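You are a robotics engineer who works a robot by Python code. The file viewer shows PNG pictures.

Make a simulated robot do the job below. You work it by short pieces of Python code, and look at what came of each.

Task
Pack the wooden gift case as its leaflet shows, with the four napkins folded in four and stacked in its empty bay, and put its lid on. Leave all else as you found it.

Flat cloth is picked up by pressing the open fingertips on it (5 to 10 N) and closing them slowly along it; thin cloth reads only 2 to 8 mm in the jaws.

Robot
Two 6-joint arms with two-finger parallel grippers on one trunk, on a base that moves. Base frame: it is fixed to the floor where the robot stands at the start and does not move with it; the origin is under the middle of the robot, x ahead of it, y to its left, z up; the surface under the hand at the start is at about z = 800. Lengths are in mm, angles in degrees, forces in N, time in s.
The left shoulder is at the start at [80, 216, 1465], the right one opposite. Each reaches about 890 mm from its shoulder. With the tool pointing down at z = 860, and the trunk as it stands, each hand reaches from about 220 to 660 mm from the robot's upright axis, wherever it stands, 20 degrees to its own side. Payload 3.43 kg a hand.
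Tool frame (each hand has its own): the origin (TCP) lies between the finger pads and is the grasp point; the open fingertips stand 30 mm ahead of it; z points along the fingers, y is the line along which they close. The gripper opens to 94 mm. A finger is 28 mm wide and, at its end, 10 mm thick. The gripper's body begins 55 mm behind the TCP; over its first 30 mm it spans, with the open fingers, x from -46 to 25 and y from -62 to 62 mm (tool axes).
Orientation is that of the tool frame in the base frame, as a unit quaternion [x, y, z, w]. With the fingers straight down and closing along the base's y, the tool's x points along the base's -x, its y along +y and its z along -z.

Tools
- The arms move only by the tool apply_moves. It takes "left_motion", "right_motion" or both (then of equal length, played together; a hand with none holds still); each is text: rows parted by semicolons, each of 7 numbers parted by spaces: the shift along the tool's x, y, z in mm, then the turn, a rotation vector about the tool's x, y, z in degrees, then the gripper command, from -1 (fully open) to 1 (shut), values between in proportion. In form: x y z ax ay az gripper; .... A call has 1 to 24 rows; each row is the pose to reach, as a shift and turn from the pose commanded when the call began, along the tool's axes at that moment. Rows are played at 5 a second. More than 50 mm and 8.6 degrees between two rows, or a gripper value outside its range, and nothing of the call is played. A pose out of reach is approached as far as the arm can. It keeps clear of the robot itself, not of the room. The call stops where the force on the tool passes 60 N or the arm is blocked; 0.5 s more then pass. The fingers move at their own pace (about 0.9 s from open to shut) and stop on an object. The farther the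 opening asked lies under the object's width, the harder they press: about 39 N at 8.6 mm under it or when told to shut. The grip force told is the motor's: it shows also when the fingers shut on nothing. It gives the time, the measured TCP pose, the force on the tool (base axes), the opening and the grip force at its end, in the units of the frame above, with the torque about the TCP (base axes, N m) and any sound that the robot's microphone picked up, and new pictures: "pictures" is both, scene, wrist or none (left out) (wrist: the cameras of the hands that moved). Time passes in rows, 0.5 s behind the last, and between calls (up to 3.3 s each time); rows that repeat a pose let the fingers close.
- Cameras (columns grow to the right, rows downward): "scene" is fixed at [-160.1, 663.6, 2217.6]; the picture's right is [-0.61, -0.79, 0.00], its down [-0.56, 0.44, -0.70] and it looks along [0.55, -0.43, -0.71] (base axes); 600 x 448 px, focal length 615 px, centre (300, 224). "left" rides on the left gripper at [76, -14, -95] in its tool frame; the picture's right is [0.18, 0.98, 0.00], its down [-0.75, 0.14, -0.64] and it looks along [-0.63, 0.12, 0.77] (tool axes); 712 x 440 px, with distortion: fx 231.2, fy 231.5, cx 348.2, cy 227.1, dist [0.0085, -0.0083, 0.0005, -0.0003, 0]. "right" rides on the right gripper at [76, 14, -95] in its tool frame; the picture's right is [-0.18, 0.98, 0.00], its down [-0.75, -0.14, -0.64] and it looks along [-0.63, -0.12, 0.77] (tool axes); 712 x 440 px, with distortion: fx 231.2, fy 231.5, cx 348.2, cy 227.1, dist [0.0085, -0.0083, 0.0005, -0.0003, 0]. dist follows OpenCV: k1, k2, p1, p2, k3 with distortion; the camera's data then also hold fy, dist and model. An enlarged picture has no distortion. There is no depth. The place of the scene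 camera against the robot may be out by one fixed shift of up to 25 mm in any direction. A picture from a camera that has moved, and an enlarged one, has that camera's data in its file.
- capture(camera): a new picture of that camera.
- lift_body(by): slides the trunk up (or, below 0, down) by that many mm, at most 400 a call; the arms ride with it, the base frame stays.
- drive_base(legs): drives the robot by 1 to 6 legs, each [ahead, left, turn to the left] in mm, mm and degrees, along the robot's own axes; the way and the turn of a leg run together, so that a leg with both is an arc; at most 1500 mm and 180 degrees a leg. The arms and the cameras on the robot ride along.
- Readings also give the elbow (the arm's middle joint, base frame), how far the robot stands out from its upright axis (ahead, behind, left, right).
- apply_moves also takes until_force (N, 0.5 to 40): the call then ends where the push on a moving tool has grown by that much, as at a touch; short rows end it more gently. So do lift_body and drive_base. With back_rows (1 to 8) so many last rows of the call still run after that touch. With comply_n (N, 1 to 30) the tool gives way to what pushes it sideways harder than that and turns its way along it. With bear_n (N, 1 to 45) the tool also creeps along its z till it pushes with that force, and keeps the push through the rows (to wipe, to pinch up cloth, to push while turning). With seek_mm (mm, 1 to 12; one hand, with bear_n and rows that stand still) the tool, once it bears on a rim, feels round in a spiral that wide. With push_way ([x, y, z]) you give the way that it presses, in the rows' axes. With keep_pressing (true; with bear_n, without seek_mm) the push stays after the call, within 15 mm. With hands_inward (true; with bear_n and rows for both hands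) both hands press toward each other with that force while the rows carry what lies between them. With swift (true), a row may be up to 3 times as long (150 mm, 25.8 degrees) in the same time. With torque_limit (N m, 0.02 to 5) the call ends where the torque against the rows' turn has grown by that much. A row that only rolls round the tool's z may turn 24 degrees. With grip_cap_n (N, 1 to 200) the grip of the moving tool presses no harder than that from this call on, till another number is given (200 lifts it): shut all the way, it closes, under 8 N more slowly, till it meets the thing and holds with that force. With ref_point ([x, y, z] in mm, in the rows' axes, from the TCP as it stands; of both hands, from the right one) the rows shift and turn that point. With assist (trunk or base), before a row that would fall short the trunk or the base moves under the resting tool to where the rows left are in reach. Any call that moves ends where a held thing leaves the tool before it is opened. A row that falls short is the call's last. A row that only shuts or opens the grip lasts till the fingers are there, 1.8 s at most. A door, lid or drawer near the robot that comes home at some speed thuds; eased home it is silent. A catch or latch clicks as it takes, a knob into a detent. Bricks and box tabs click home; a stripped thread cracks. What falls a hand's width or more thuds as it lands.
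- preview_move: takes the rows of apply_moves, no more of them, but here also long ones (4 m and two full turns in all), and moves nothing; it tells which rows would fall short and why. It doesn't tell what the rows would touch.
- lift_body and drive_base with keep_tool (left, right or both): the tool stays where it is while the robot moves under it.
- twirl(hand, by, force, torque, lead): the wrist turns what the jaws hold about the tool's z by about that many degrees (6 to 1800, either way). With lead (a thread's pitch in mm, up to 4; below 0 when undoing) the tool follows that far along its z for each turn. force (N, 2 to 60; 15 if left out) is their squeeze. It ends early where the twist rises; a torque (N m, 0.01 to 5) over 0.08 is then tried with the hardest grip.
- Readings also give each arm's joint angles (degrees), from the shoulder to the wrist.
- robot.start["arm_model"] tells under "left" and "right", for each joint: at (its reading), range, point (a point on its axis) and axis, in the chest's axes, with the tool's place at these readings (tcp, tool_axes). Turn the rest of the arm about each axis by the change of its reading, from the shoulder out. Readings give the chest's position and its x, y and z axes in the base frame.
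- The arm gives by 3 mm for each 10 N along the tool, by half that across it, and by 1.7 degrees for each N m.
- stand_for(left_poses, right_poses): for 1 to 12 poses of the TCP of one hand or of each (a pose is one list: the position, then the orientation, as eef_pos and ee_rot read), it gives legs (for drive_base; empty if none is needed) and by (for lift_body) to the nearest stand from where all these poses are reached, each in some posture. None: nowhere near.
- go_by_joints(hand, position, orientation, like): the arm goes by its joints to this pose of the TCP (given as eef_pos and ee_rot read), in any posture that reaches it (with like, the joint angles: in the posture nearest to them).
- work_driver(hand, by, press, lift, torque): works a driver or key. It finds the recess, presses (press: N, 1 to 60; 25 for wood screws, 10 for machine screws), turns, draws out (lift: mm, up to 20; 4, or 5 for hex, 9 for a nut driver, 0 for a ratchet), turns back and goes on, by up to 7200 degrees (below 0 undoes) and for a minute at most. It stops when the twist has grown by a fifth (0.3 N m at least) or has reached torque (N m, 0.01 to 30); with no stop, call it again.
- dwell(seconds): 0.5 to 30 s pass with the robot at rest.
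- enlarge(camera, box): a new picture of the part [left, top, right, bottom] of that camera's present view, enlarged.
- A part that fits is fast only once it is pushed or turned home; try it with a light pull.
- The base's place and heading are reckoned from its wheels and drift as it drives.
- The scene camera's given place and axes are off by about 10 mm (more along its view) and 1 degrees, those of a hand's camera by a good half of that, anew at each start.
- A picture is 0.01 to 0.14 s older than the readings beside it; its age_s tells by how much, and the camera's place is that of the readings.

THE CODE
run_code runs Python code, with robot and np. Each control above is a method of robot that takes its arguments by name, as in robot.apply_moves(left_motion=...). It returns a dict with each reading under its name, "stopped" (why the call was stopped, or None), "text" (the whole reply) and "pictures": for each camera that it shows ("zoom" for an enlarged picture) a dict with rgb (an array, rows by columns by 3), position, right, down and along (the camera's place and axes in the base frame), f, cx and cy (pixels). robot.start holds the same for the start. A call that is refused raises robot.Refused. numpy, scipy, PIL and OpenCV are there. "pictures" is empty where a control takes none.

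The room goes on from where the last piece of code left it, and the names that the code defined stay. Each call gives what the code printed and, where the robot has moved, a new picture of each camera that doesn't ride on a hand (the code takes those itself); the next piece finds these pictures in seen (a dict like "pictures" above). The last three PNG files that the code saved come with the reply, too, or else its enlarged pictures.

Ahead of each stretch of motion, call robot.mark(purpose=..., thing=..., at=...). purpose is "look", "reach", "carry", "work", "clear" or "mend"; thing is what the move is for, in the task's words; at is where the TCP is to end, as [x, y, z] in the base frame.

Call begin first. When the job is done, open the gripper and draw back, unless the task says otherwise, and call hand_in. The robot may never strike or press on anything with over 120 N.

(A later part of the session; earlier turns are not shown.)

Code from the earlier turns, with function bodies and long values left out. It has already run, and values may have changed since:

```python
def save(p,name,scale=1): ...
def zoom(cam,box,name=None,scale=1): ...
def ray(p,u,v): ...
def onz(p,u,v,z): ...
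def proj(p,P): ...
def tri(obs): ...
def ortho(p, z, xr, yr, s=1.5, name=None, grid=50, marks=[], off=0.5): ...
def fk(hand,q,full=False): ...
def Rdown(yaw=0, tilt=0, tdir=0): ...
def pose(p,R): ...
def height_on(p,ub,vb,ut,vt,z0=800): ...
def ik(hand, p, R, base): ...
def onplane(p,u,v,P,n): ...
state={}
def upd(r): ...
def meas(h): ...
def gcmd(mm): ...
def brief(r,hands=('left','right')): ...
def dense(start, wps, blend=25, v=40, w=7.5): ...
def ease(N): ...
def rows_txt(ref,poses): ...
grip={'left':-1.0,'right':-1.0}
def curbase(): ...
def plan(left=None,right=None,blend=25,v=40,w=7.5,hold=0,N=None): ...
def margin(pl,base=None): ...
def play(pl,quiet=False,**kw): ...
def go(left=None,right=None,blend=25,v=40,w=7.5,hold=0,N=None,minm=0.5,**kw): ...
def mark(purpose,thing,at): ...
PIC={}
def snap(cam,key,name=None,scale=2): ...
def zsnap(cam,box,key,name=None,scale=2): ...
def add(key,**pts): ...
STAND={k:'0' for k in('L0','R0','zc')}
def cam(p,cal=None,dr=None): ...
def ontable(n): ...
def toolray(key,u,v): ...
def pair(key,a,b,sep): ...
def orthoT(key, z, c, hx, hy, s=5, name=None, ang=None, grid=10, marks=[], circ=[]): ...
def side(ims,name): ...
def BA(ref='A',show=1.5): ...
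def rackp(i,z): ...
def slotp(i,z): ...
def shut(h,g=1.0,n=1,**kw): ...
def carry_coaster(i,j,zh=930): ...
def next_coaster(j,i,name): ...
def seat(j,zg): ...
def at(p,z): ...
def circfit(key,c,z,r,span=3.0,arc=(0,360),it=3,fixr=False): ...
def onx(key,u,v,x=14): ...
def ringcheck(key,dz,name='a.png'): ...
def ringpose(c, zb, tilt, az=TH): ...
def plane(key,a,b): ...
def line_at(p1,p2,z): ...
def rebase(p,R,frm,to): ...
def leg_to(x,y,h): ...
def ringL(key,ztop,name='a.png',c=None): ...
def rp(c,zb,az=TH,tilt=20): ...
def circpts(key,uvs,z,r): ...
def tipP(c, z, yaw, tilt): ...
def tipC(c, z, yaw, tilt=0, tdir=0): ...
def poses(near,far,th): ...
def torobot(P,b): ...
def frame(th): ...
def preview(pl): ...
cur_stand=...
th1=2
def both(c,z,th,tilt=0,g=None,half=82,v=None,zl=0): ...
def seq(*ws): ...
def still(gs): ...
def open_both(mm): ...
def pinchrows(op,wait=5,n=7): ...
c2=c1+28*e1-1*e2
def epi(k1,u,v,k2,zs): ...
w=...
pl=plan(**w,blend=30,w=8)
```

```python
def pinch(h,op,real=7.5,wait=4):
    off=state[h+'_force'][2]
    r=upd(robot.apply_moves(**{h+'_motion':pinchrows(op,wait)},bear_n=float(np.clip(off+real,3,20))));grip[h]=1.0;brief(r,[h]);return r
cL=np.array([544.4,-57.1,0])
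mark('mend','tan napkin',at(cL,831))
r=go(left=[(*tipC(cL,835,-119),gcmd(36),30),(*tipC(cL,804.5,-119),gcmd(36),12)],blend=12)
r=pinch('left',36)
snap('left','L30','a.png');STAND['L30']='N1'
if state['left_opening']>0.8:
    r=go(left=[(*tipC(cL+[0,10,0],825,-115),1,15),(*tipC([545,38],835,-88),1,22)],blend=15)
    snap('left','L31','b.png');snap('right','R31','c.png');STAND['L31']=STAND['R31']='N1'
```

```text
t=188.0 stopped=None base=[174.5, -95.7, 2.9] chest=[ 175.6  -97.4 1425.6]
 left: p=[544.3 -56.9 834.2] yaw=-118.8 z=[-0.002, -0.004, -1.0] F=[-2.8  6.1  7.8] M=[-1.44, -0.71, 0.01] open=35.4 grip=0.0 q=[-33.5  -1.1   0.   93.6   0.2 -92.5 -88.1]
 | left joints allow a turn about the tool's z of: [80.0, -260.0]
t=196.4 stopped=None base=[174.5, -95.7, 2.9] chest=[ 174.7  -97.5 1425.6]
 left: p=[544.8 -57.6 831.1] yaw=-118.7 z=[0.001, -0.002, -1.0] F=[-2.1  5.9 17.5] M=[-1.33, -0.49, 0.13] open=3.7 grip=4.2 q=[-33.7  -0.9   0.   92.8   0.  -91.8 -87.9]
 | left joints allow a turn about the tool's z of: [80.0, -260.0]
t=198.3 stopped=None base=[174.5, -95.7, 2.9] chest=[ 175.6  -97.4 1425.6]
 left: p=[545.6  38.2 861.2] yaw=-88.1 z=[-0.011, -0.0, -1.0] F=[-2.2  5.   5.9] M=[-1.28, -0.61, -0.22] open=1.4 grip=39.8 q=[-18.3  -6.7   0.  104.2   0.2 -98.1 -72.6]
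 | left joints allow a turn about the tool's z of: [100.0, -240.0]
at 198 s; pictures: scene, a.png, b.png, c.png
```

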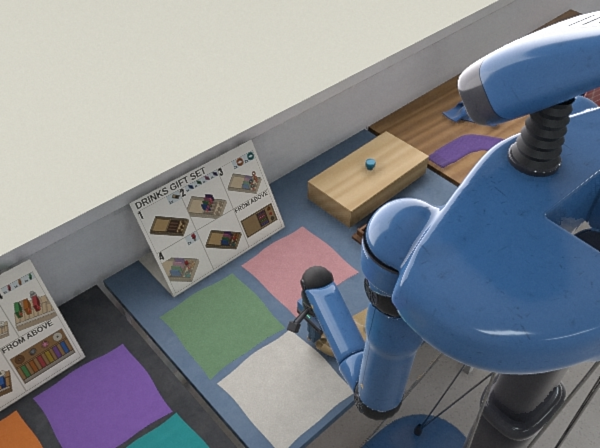

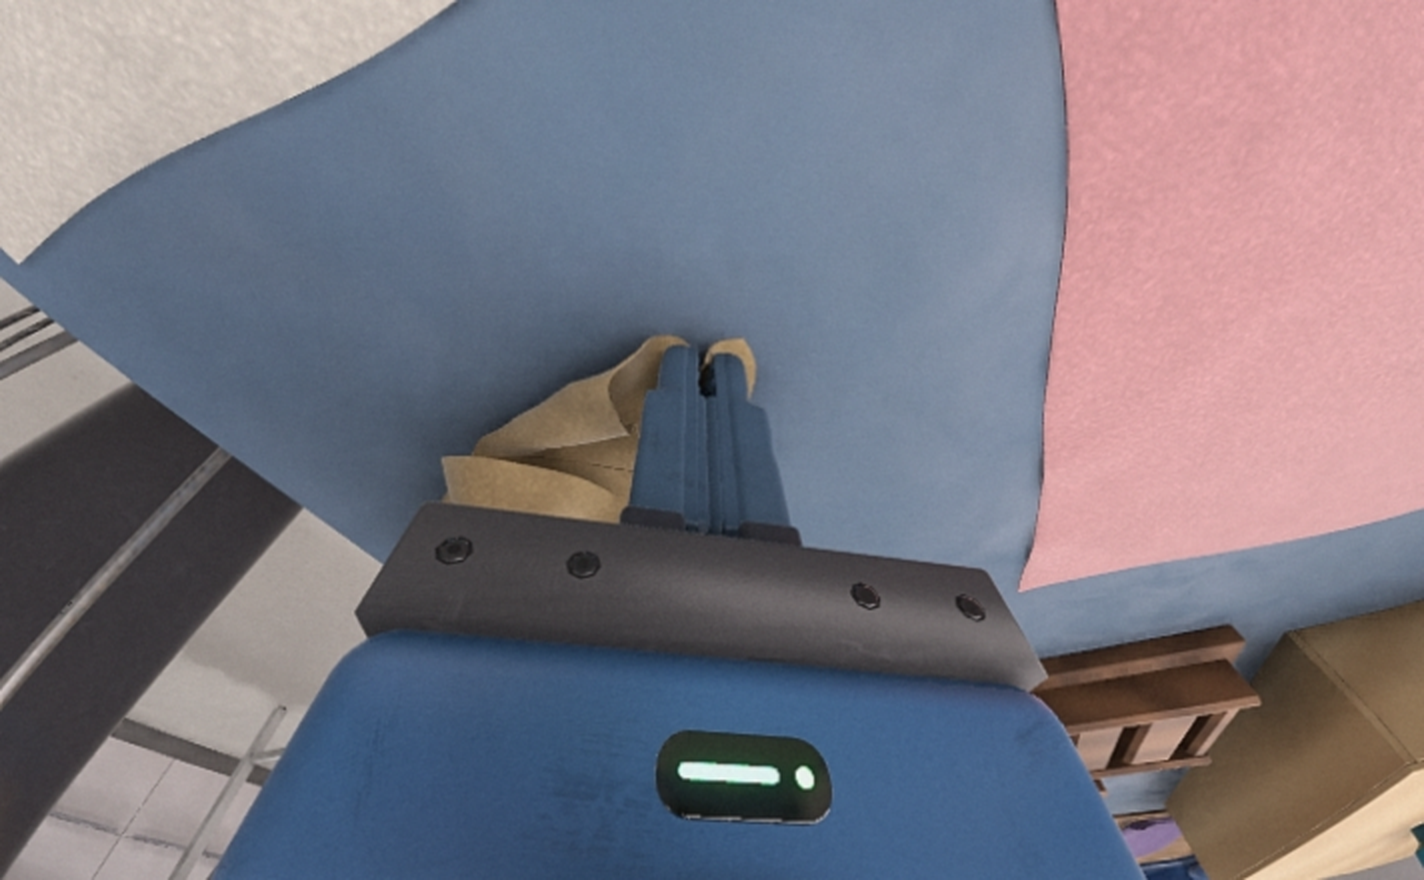

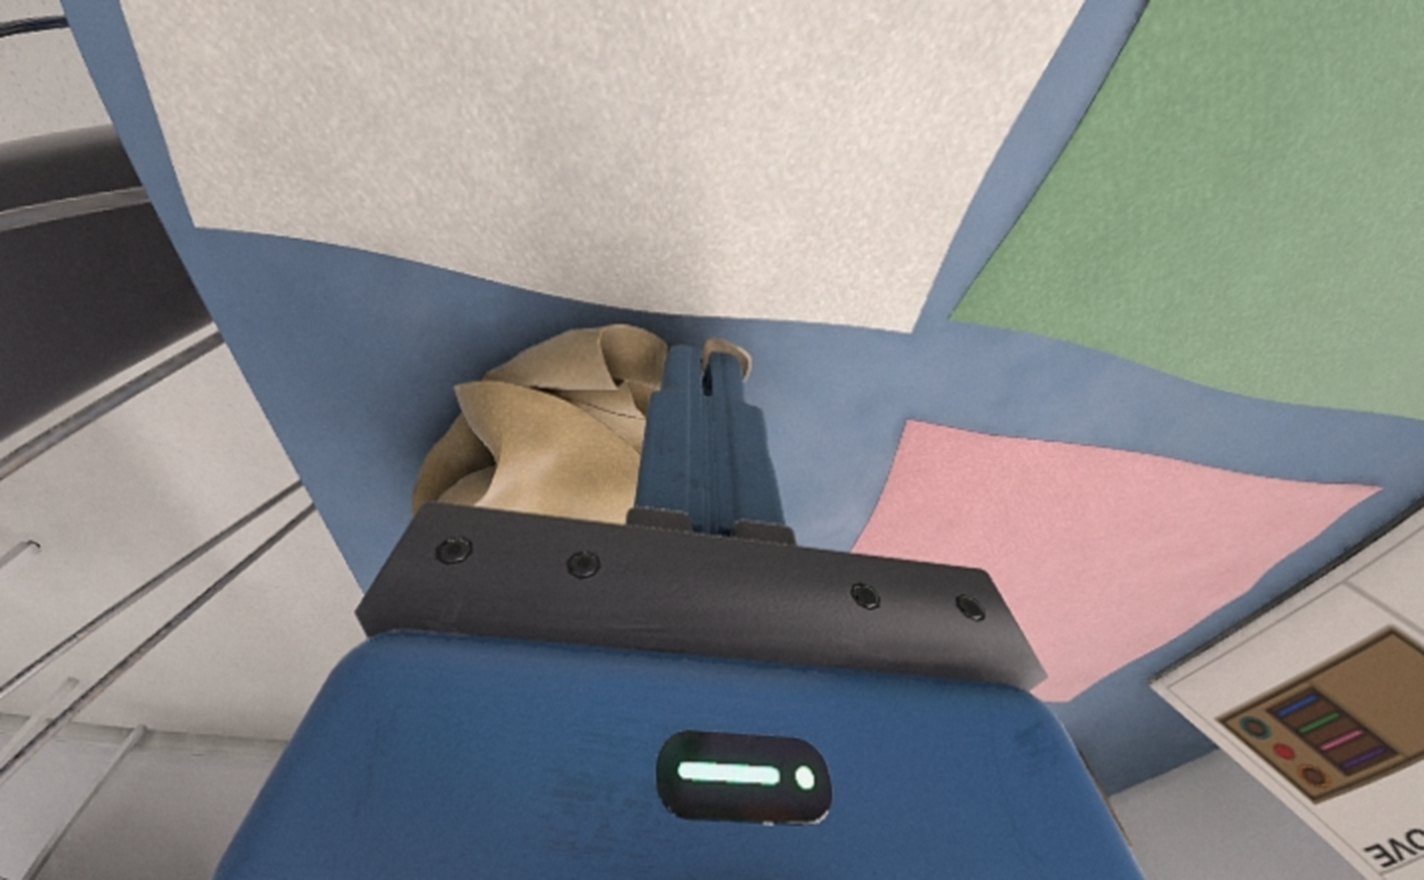

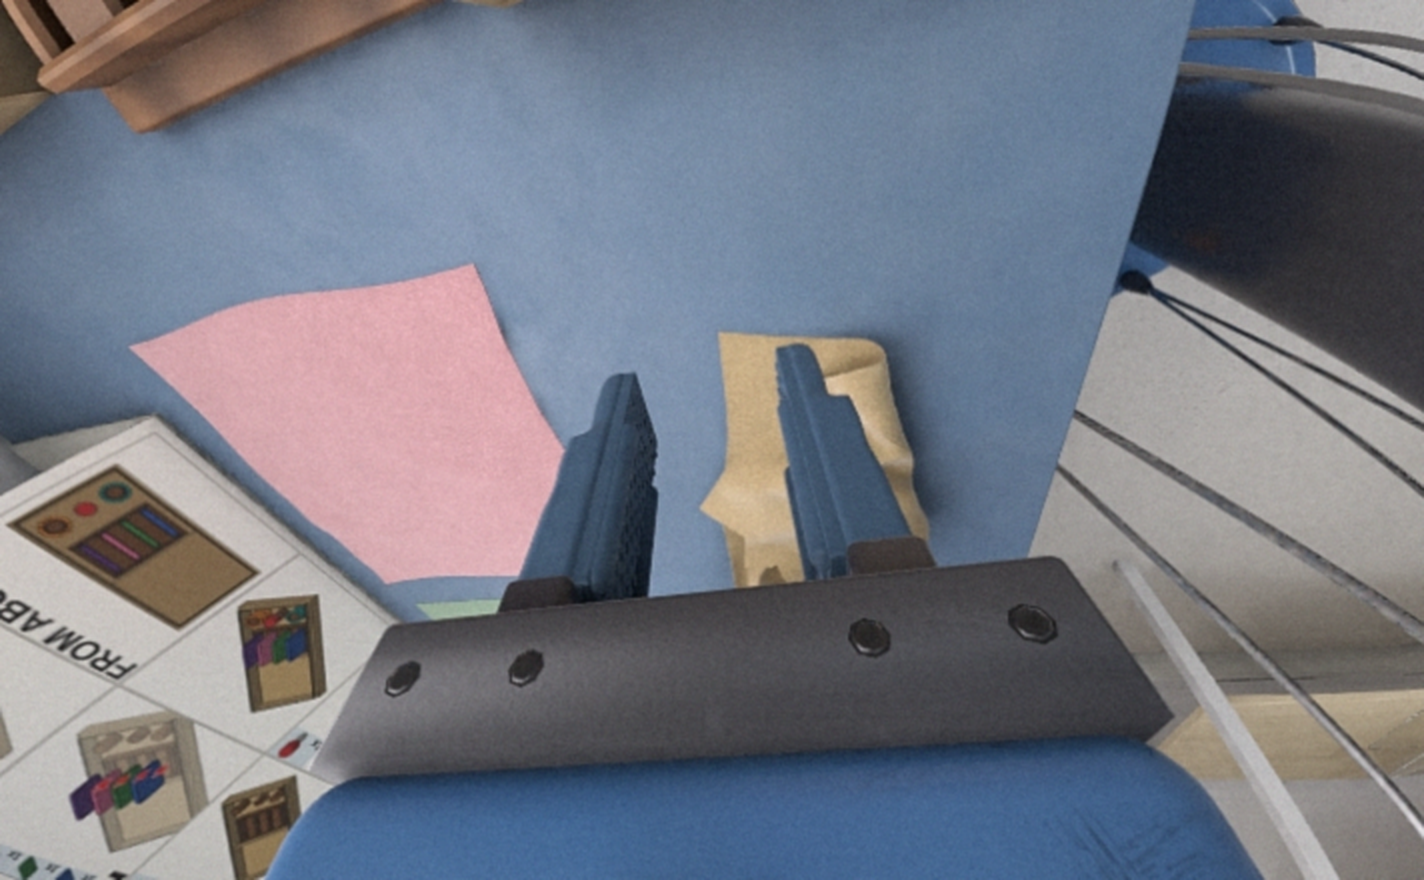

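```python
zsnap('right',[330,140,490,300],'R31a','a.png');STAND['R31a']='N1'
q=cam('R31');Cc=onz(q,719/2,332/2,801);A=onz(q,855/2,338/2,801);B=onz(q,727/2,440/2,801);print(Cc,A,B)
orthoT('R31a',801,[520,-120],90,100,4,'b.png',ang=0);
```

```text
[ 549.1 -177.7  801. ] [ 483.6 -167.3  801. ] [ 553.6 -108.5  801. ]
at 198 s; pictures: a.png, b.png
```

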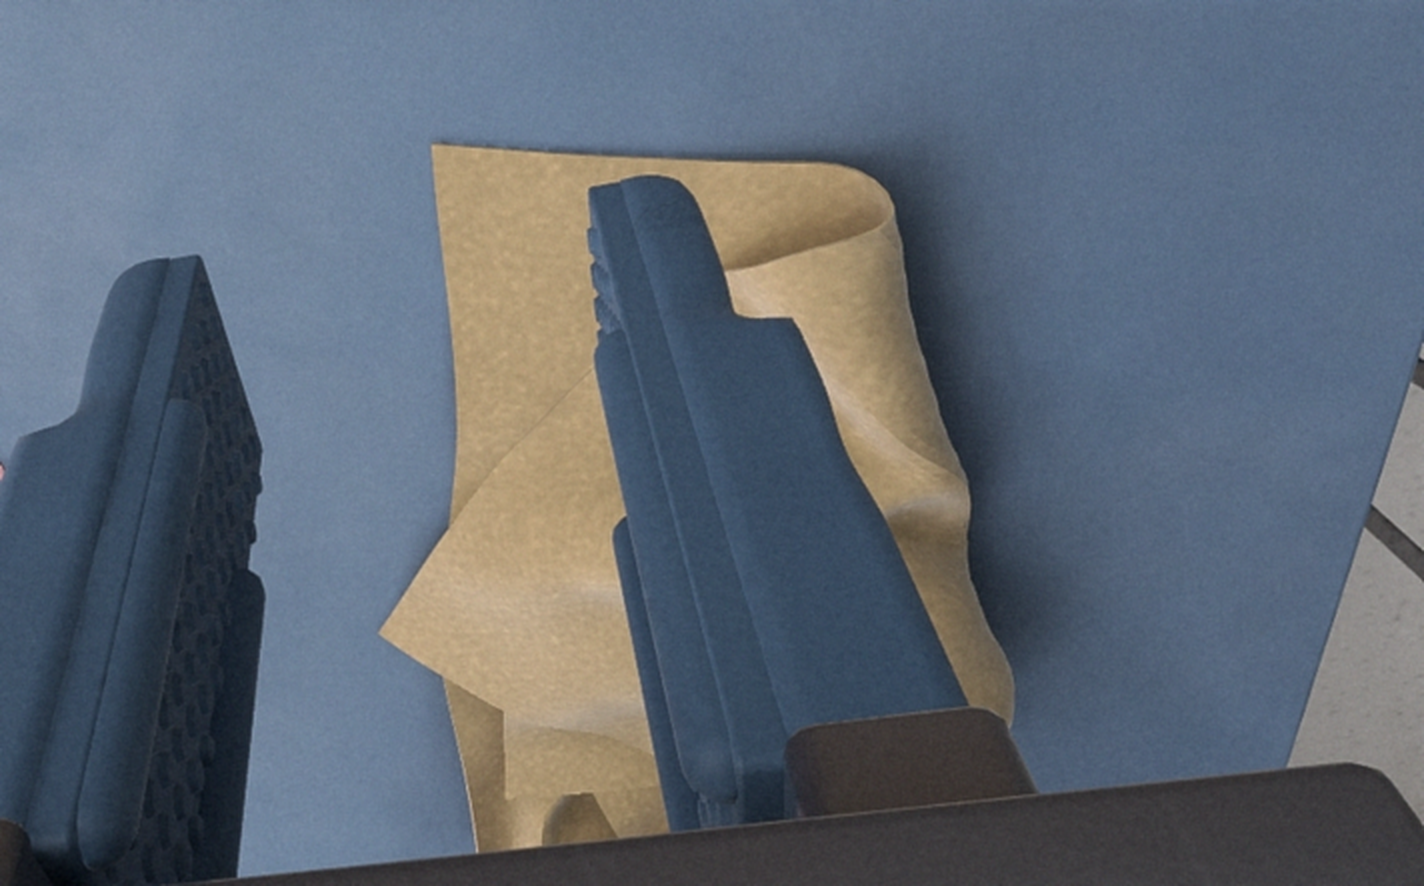

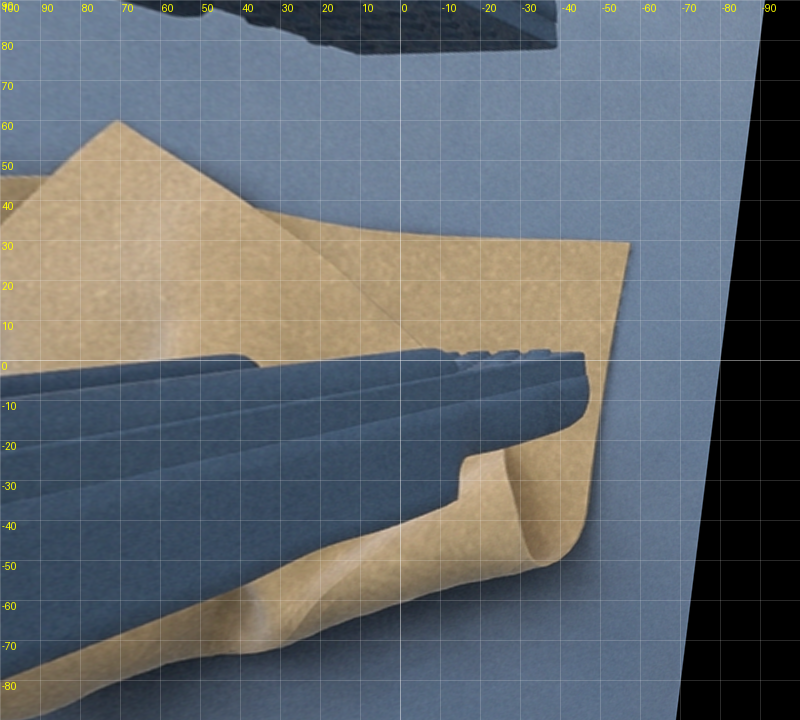

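```python
cR=np.array([518,-165.5,0])
mark('mend','tan napkin',at(cR,831))
r=go(right=[(*tipC(cR,835,85),gcmd(36),30),(*tipC(cR,804.5,85),gcmd(36),12)],blend=12)
snap('right','R32','a.png');STAND['R32']='N1'
r=pinch('right',36)
zsnap('right',[270,100,500,290],'R33a','b.png');STAND['R33a']='N1'
```

```text
t=199.9 stopped=None base=[174.5, -95.7, 2.9] chest=[ 175.6  -97.3 1425.6]
 right: p=[ 517.9 -165.6  834.1] yaw=85.4 z=[-0.006, -0.003, -1.0] F=[ 0.5 -0.2 -1.2] M=[0.11, 0.08, 0.36] open=36.3 grip=0.0 q=[-26.7 -10.2   0.  102.7   0.1 -92.8 -55.9]
 | right joints allow a turn about the tool's z of: [220.0, -110.0]
t=208.1 stopped=None base=[174.5, -95.7, 2.9] chest=[ 174.8  -97.2 1425.6]
 right: p=[ 517.8 -165.2  831.2] yaw=85.4 z=[0.006, 0.003, -1.0] F=[-0.4  1.1  6.4] M=[0.02, 0.09, 0.07] open=2.1 grip=16.5 q=[-26.8 -10.5   0.  102.4   0.  -91.6 -55.8]
 | right joints allow a turn about the tool's z of: [220.0, -110.0]
at 208 s; pictures: scene, a.png, b.png
```

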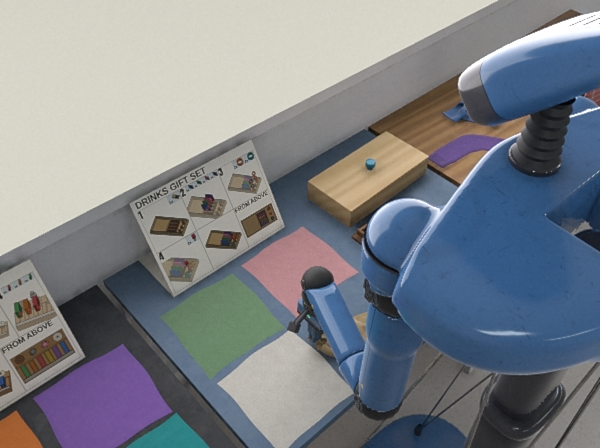

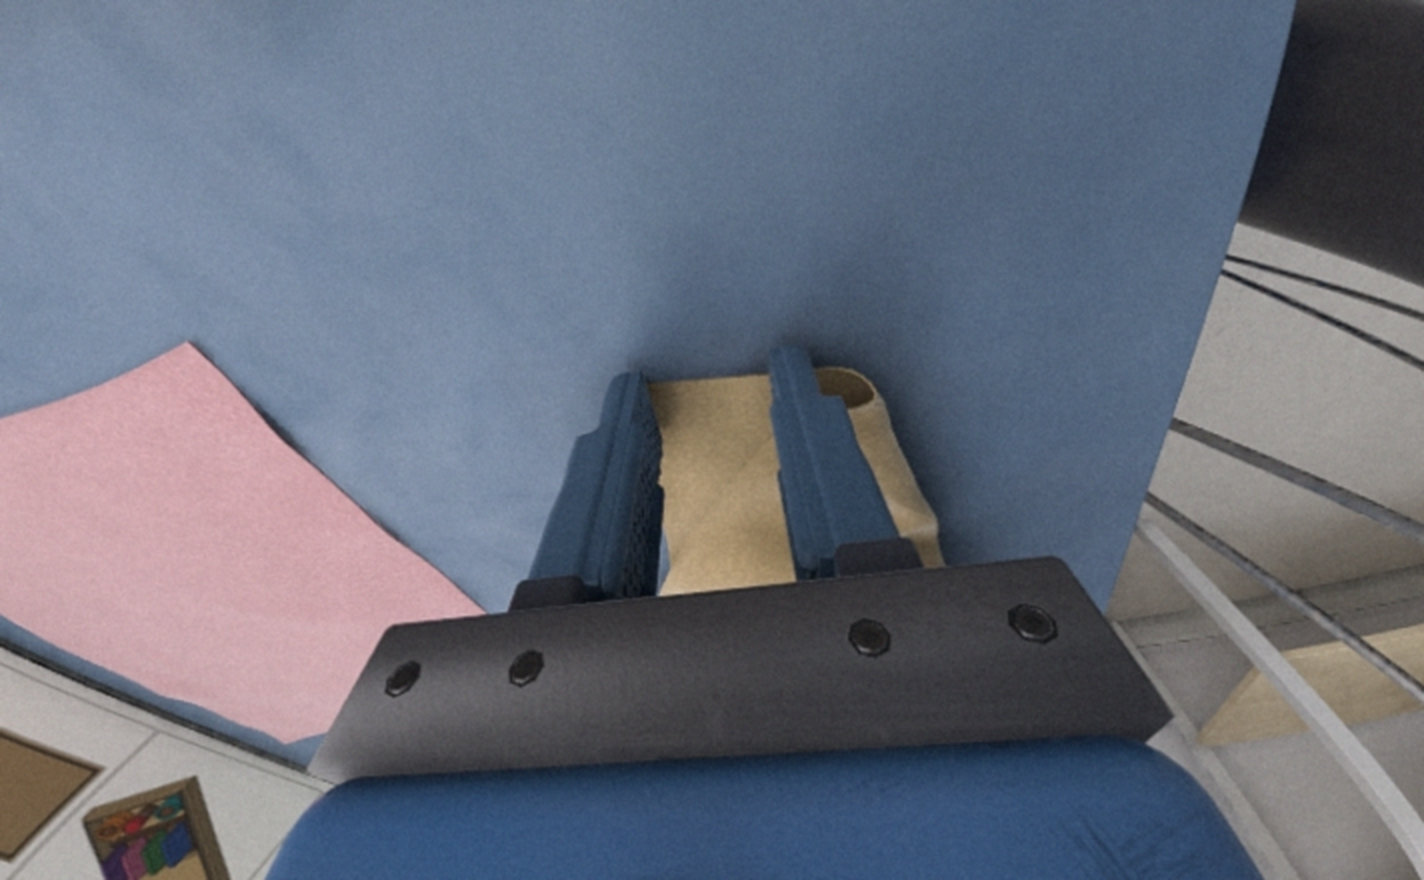

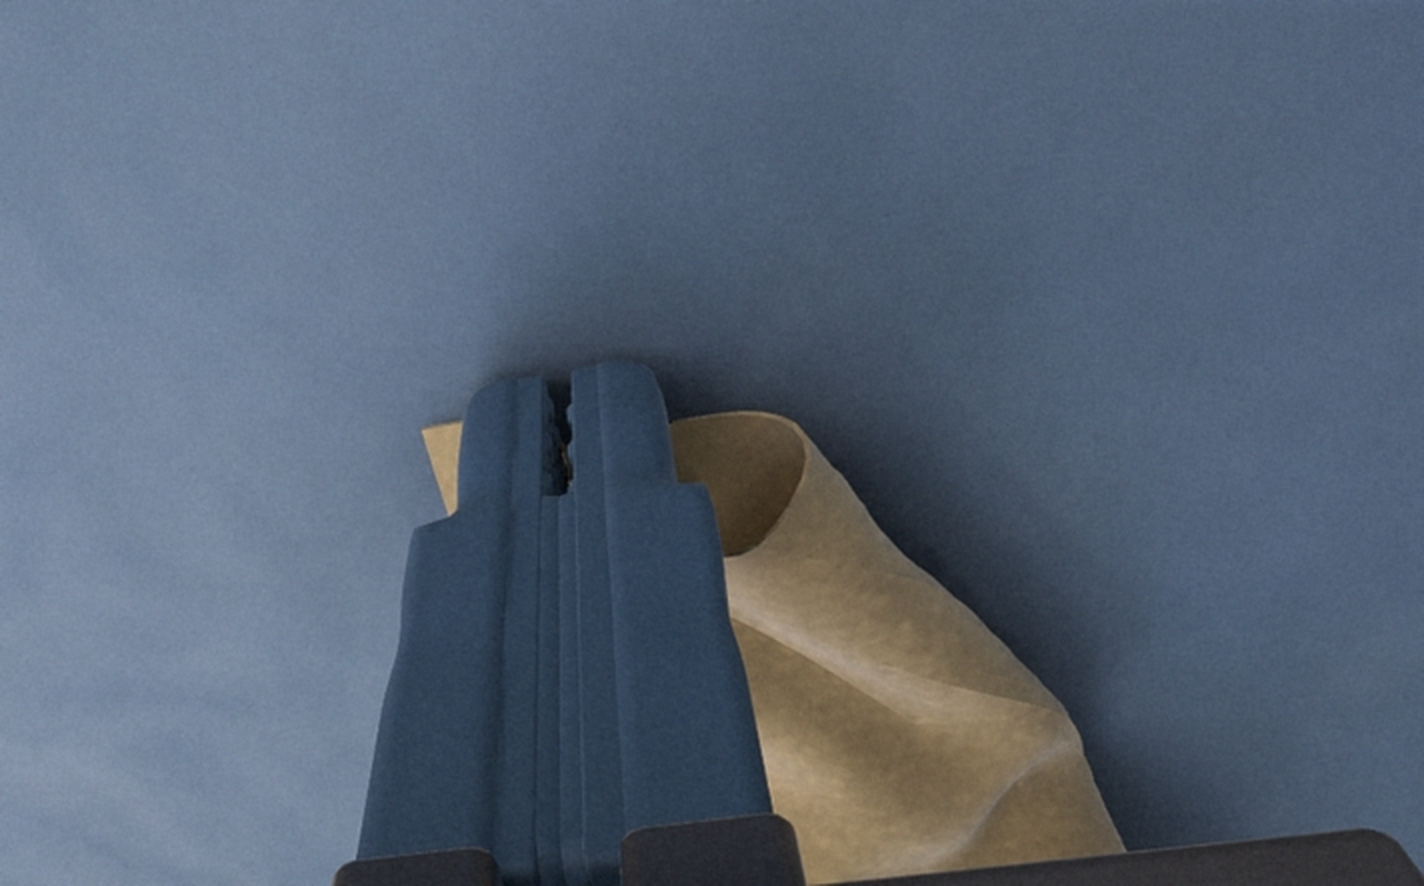

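```python
cS=np.array([615,-105,0]);HS=109
w=seq(both([545,-70],860,th1,0,1,half=106,v=20),both([580,-95],960,th1,14,1,half=HS,v=28),both(cS,1022,th1,24,1,half=HS,v=28))
pl=plan(**w,blend=30);print(margin(pl),len(pl['left']))
if preview(pl):
    r=play(pl)
    snap('left','L34','a.png');snap('right','R34','b.png');STAND['L34']=STAND['R34']='N1'
    zsnap('scene',[260,220,400,370],'S6','c.png');STAND['S6']='A'
```

```text
{'left': 7.5, 'right': 8.2} 11
preview: every row is in reach
t=210.7 stopped=None base=[174.5, -95.7, 2.9] chest=[ 175.6  -97.5 1425.6]
 left: p=[ 598.5    3.9 1050. ] yaw=-88.1 z=[0.407, 0.012, -0.914] F=[-1.9  6.   6.4] M=[-1.28, -0.01, -0.53] open=1.4 grip=38.6 q=[ -26.9   -1.4    0.   131.2  -10.8 -107.7  -69.3]
 right: p=[ 608.  -213.7 1046.3] yaw=92.2 z=[0.4, 0.012, -0.916] F=[ 1.4  0.9 -3.1] M=[-0.21, 0.18, -0.09] open=2.1 grip=16.4 q=[ -16.8   -4.7    0.   134.1   -7.4 -106.7  -76.1]
 | left joints allow a turn about the tool's z of: [100.0, -240.0] | right joints allow a turn about the tool's z of: [240.0, -90.0]
at 214 s; pictures: scene, a.png, b.png, c.png
```

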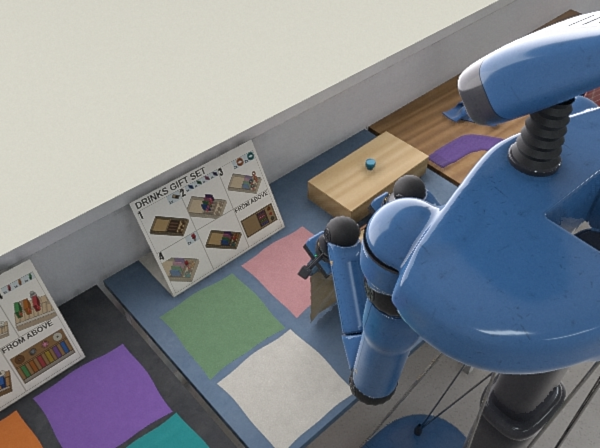

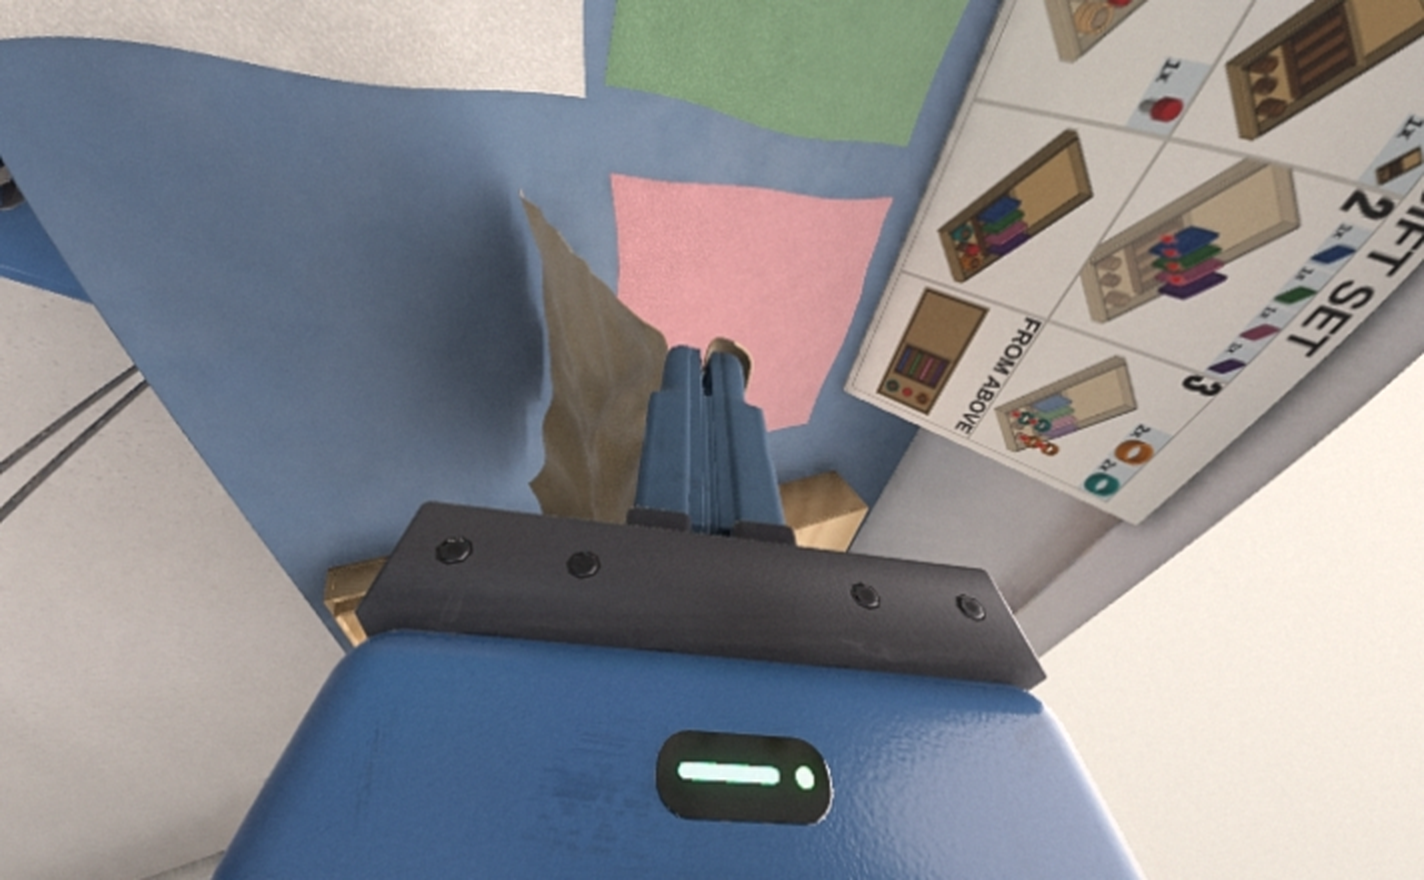

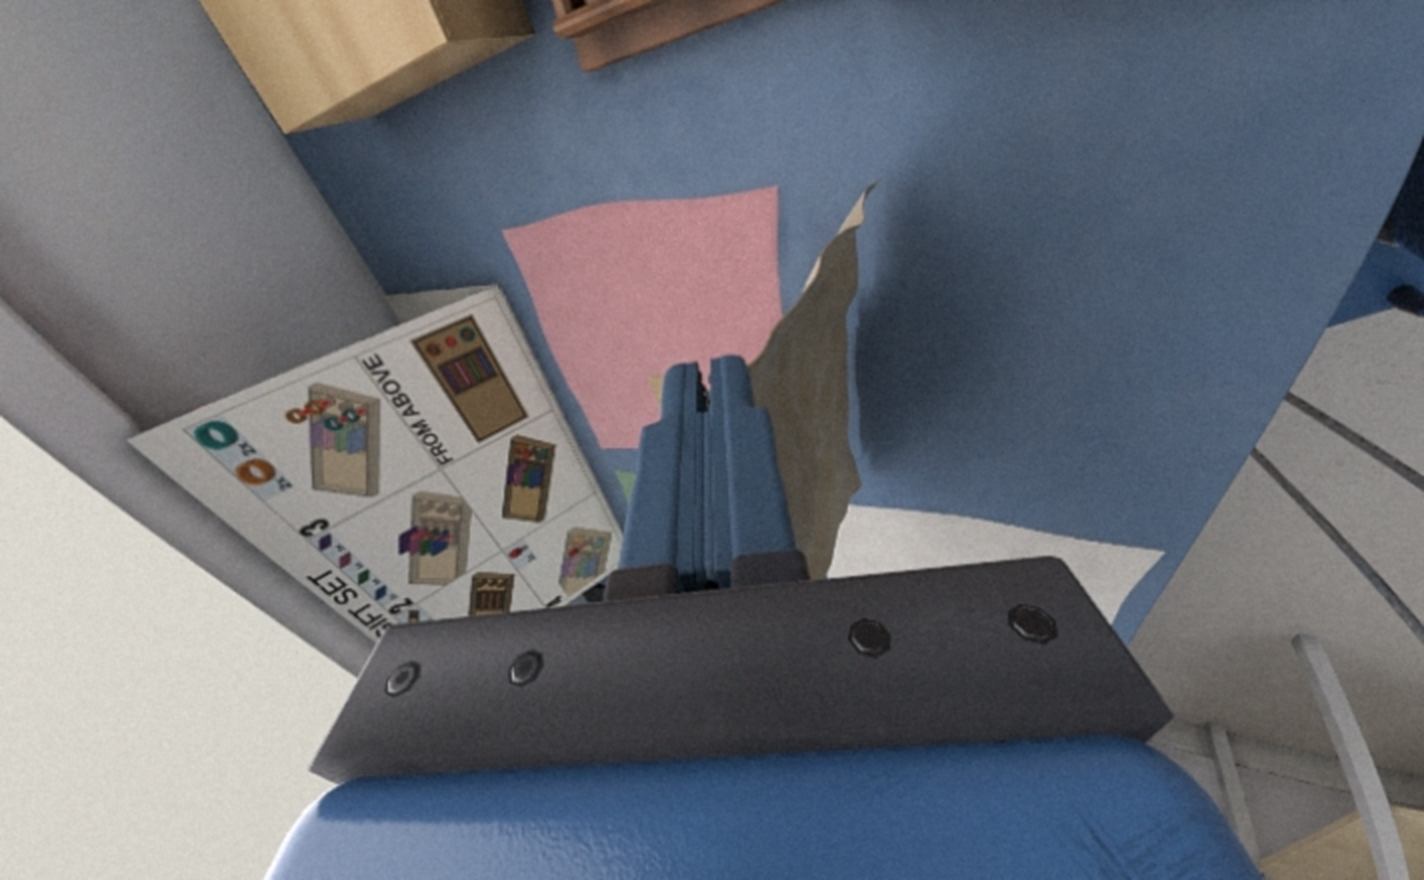

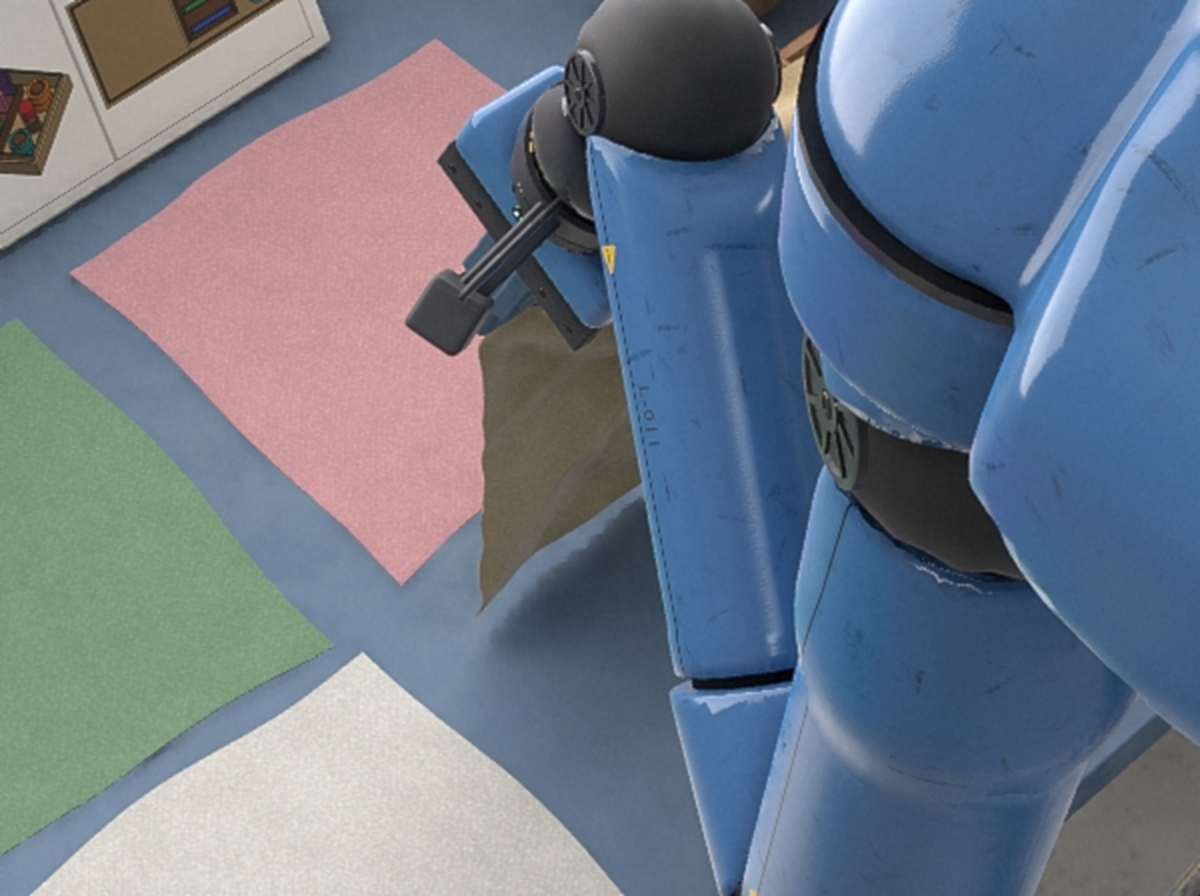

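```python
import inspect
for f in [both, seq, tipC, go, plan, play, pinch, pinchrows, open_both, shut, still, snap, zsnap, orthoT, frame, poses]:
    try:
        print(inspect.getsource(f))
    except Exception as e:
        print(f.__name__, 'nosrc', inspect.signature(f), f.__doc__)
print(state.keys())
```

```text
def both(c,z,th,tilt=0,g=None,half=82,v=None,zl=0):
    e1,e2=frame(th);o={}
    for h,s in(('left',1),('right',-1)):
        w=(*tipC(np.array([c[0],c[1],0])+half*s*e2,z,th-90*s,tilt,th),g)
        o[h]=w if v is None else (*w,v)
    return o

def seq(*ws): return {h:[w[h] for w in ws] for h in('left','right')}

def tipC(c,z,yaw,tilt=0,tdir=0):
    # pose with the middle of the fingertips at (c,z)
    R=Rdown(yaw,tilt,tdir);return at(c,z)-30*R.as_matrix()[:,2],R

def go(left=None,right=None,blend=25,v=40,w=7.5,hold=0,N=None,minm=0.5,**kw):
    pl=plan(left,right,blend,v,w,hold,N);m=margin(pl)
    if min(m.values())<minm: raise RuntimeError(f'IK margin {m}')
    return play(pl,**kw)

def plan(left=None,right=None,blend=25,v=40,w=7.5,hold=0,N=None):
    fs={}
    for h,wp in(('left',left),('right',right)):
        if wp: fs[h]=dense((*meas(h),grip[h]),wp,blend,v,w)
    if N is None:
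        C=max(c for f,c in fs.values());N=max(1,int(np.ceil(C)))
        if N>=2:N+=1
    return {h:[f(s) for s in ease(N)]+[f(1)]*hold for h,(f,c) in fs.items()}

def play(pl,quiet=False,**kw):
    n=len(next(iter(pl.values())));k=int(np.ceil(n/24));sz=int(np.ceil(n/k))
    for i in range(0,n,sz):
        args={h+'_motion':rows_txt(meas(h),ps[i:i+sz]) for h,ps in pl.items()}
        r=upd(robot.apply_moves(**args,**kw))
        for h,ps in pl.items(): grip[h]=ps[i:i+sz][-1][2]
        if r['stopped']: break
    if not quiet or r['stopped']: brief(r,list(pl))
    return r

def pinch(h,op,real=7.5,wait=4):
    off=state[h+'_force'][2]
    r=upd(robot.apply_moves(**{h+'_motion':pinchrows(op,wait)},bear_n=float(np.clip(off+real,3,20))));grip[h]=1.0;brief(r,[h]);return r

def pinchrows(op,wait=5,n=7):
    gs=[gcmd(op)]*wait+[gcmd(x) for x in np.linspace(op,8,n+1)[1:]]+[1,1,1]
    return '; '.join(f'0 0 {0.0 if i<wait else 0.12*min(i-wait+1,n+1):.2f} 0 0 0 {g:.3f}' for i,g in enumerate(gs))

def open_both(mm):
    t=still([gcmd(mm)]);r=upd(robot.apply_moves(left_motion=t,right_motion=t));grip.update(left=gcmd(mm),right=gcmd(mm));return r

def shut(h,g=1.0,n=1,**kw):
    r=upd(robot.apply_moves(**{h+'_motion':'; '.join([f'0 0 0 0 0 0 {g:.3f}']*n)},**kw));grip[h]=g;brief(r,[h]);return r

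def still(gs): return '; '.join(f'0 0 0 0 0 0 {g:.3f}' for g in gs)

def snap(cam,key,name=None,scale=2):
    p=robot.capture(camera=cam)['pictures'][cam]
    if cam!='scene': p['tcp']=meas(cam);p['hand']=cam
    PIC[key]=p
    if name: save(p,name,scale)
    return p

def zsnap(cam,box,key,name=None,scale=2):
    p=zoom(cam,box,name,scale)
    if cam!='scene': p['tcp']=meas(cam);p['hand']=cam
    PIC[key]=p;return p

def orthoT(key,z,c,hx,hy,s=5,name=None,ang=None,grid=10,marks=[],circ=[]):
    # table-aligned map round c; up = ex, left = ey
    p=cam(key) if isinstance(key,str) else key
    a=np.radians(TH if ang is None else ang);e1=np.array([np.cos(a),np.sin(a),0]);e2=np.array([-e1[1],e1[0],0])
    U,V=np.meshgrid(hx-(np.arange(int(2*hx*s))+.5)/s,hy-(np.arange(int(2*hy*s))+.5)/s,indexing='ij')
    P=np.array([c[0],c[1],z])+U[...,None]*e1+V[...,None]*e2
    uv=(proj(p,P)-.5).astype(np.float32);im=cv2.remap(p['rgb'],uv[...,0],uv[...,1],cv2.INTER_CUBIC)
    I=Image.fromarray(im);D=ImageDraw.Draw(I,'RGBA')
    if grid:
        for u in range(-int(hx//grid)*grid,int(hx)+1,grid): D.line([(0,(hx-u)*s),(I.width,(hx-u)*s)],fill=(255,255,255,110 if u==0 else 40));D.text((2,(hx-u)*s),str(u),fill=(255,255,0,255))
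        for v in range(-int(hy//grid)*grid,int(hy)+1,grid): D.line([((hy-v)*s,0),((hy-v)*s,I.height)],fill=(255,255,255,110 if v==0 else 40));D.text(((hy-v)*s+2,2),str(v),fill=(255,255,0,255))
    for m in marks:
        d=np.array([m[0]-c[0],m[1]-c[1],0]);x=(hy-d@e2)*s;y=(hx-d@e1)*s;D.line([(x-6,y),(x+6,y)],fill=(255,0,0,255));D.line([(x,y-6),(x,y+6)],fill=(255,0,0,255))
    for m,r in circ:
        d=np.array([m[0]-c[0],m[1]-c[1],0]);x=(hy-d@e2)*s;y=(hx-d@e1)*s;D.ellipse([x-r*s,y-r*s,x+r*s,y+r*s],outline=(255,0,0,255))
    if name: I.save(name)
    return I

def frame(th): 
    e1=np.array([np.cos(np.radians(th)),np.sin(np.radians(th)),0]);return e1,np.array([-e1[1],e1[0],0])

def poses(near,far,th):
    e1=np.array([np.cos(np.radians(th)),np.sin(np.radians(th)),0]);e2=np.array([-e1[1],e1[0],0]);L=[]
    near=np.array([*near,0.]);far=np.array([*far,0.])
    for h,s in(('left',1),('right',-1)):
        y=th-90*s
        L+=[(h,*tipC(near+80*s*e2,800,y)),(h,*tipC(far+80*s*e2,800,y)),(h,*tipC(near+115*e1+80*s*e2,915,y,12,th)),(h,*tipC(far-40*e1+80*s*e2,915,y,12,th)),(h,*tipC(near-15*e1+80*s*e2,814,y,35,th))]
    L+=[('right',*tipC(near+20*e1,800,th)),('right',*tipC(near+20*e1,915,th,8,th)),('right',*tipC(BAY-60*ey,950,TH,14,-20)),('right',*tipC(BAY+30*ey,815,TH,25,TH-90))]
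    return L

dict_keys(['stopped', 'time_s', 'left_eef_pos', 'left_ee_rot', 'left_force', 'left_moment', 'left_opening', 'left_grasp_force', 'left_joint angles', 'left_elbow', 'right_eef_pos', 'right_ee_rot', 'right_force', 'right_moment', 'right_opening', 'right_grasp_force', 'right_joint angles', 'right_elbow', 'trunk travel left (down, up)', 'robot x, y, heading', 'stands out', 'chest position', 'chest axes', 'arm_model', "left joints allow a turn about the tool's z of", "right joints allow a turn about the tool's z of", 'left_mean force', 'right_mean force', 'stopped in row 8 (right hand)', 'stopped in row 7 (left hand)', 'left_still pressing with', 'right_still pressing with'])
at 214 s; pictures: none, as the robot has not moved
```

```python
for c,k in(('scene','c2s'),('left','c2l'),('right','c2r')):
    snap(c,k,f'{k}.png');STAND[k]=cur_stand
brief(state,['left','right'])
```

```text
Traceback (most recent call last):
  File "code89", line 3, in <module>
    brief(state,['left','right'])
    ~~~~~^^^^^^^^^^^^^^^^^^^^^^^^
  File "code11", line 34, in brief
    ex_=[l for l in r['text'].split('\n') if l.strip() and not l.startswith(known)]
                    ~^^^^^^^^
KeyError: 'text'
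at 214 s; pictures: c2s.png, c2l.png, c2r.png
```

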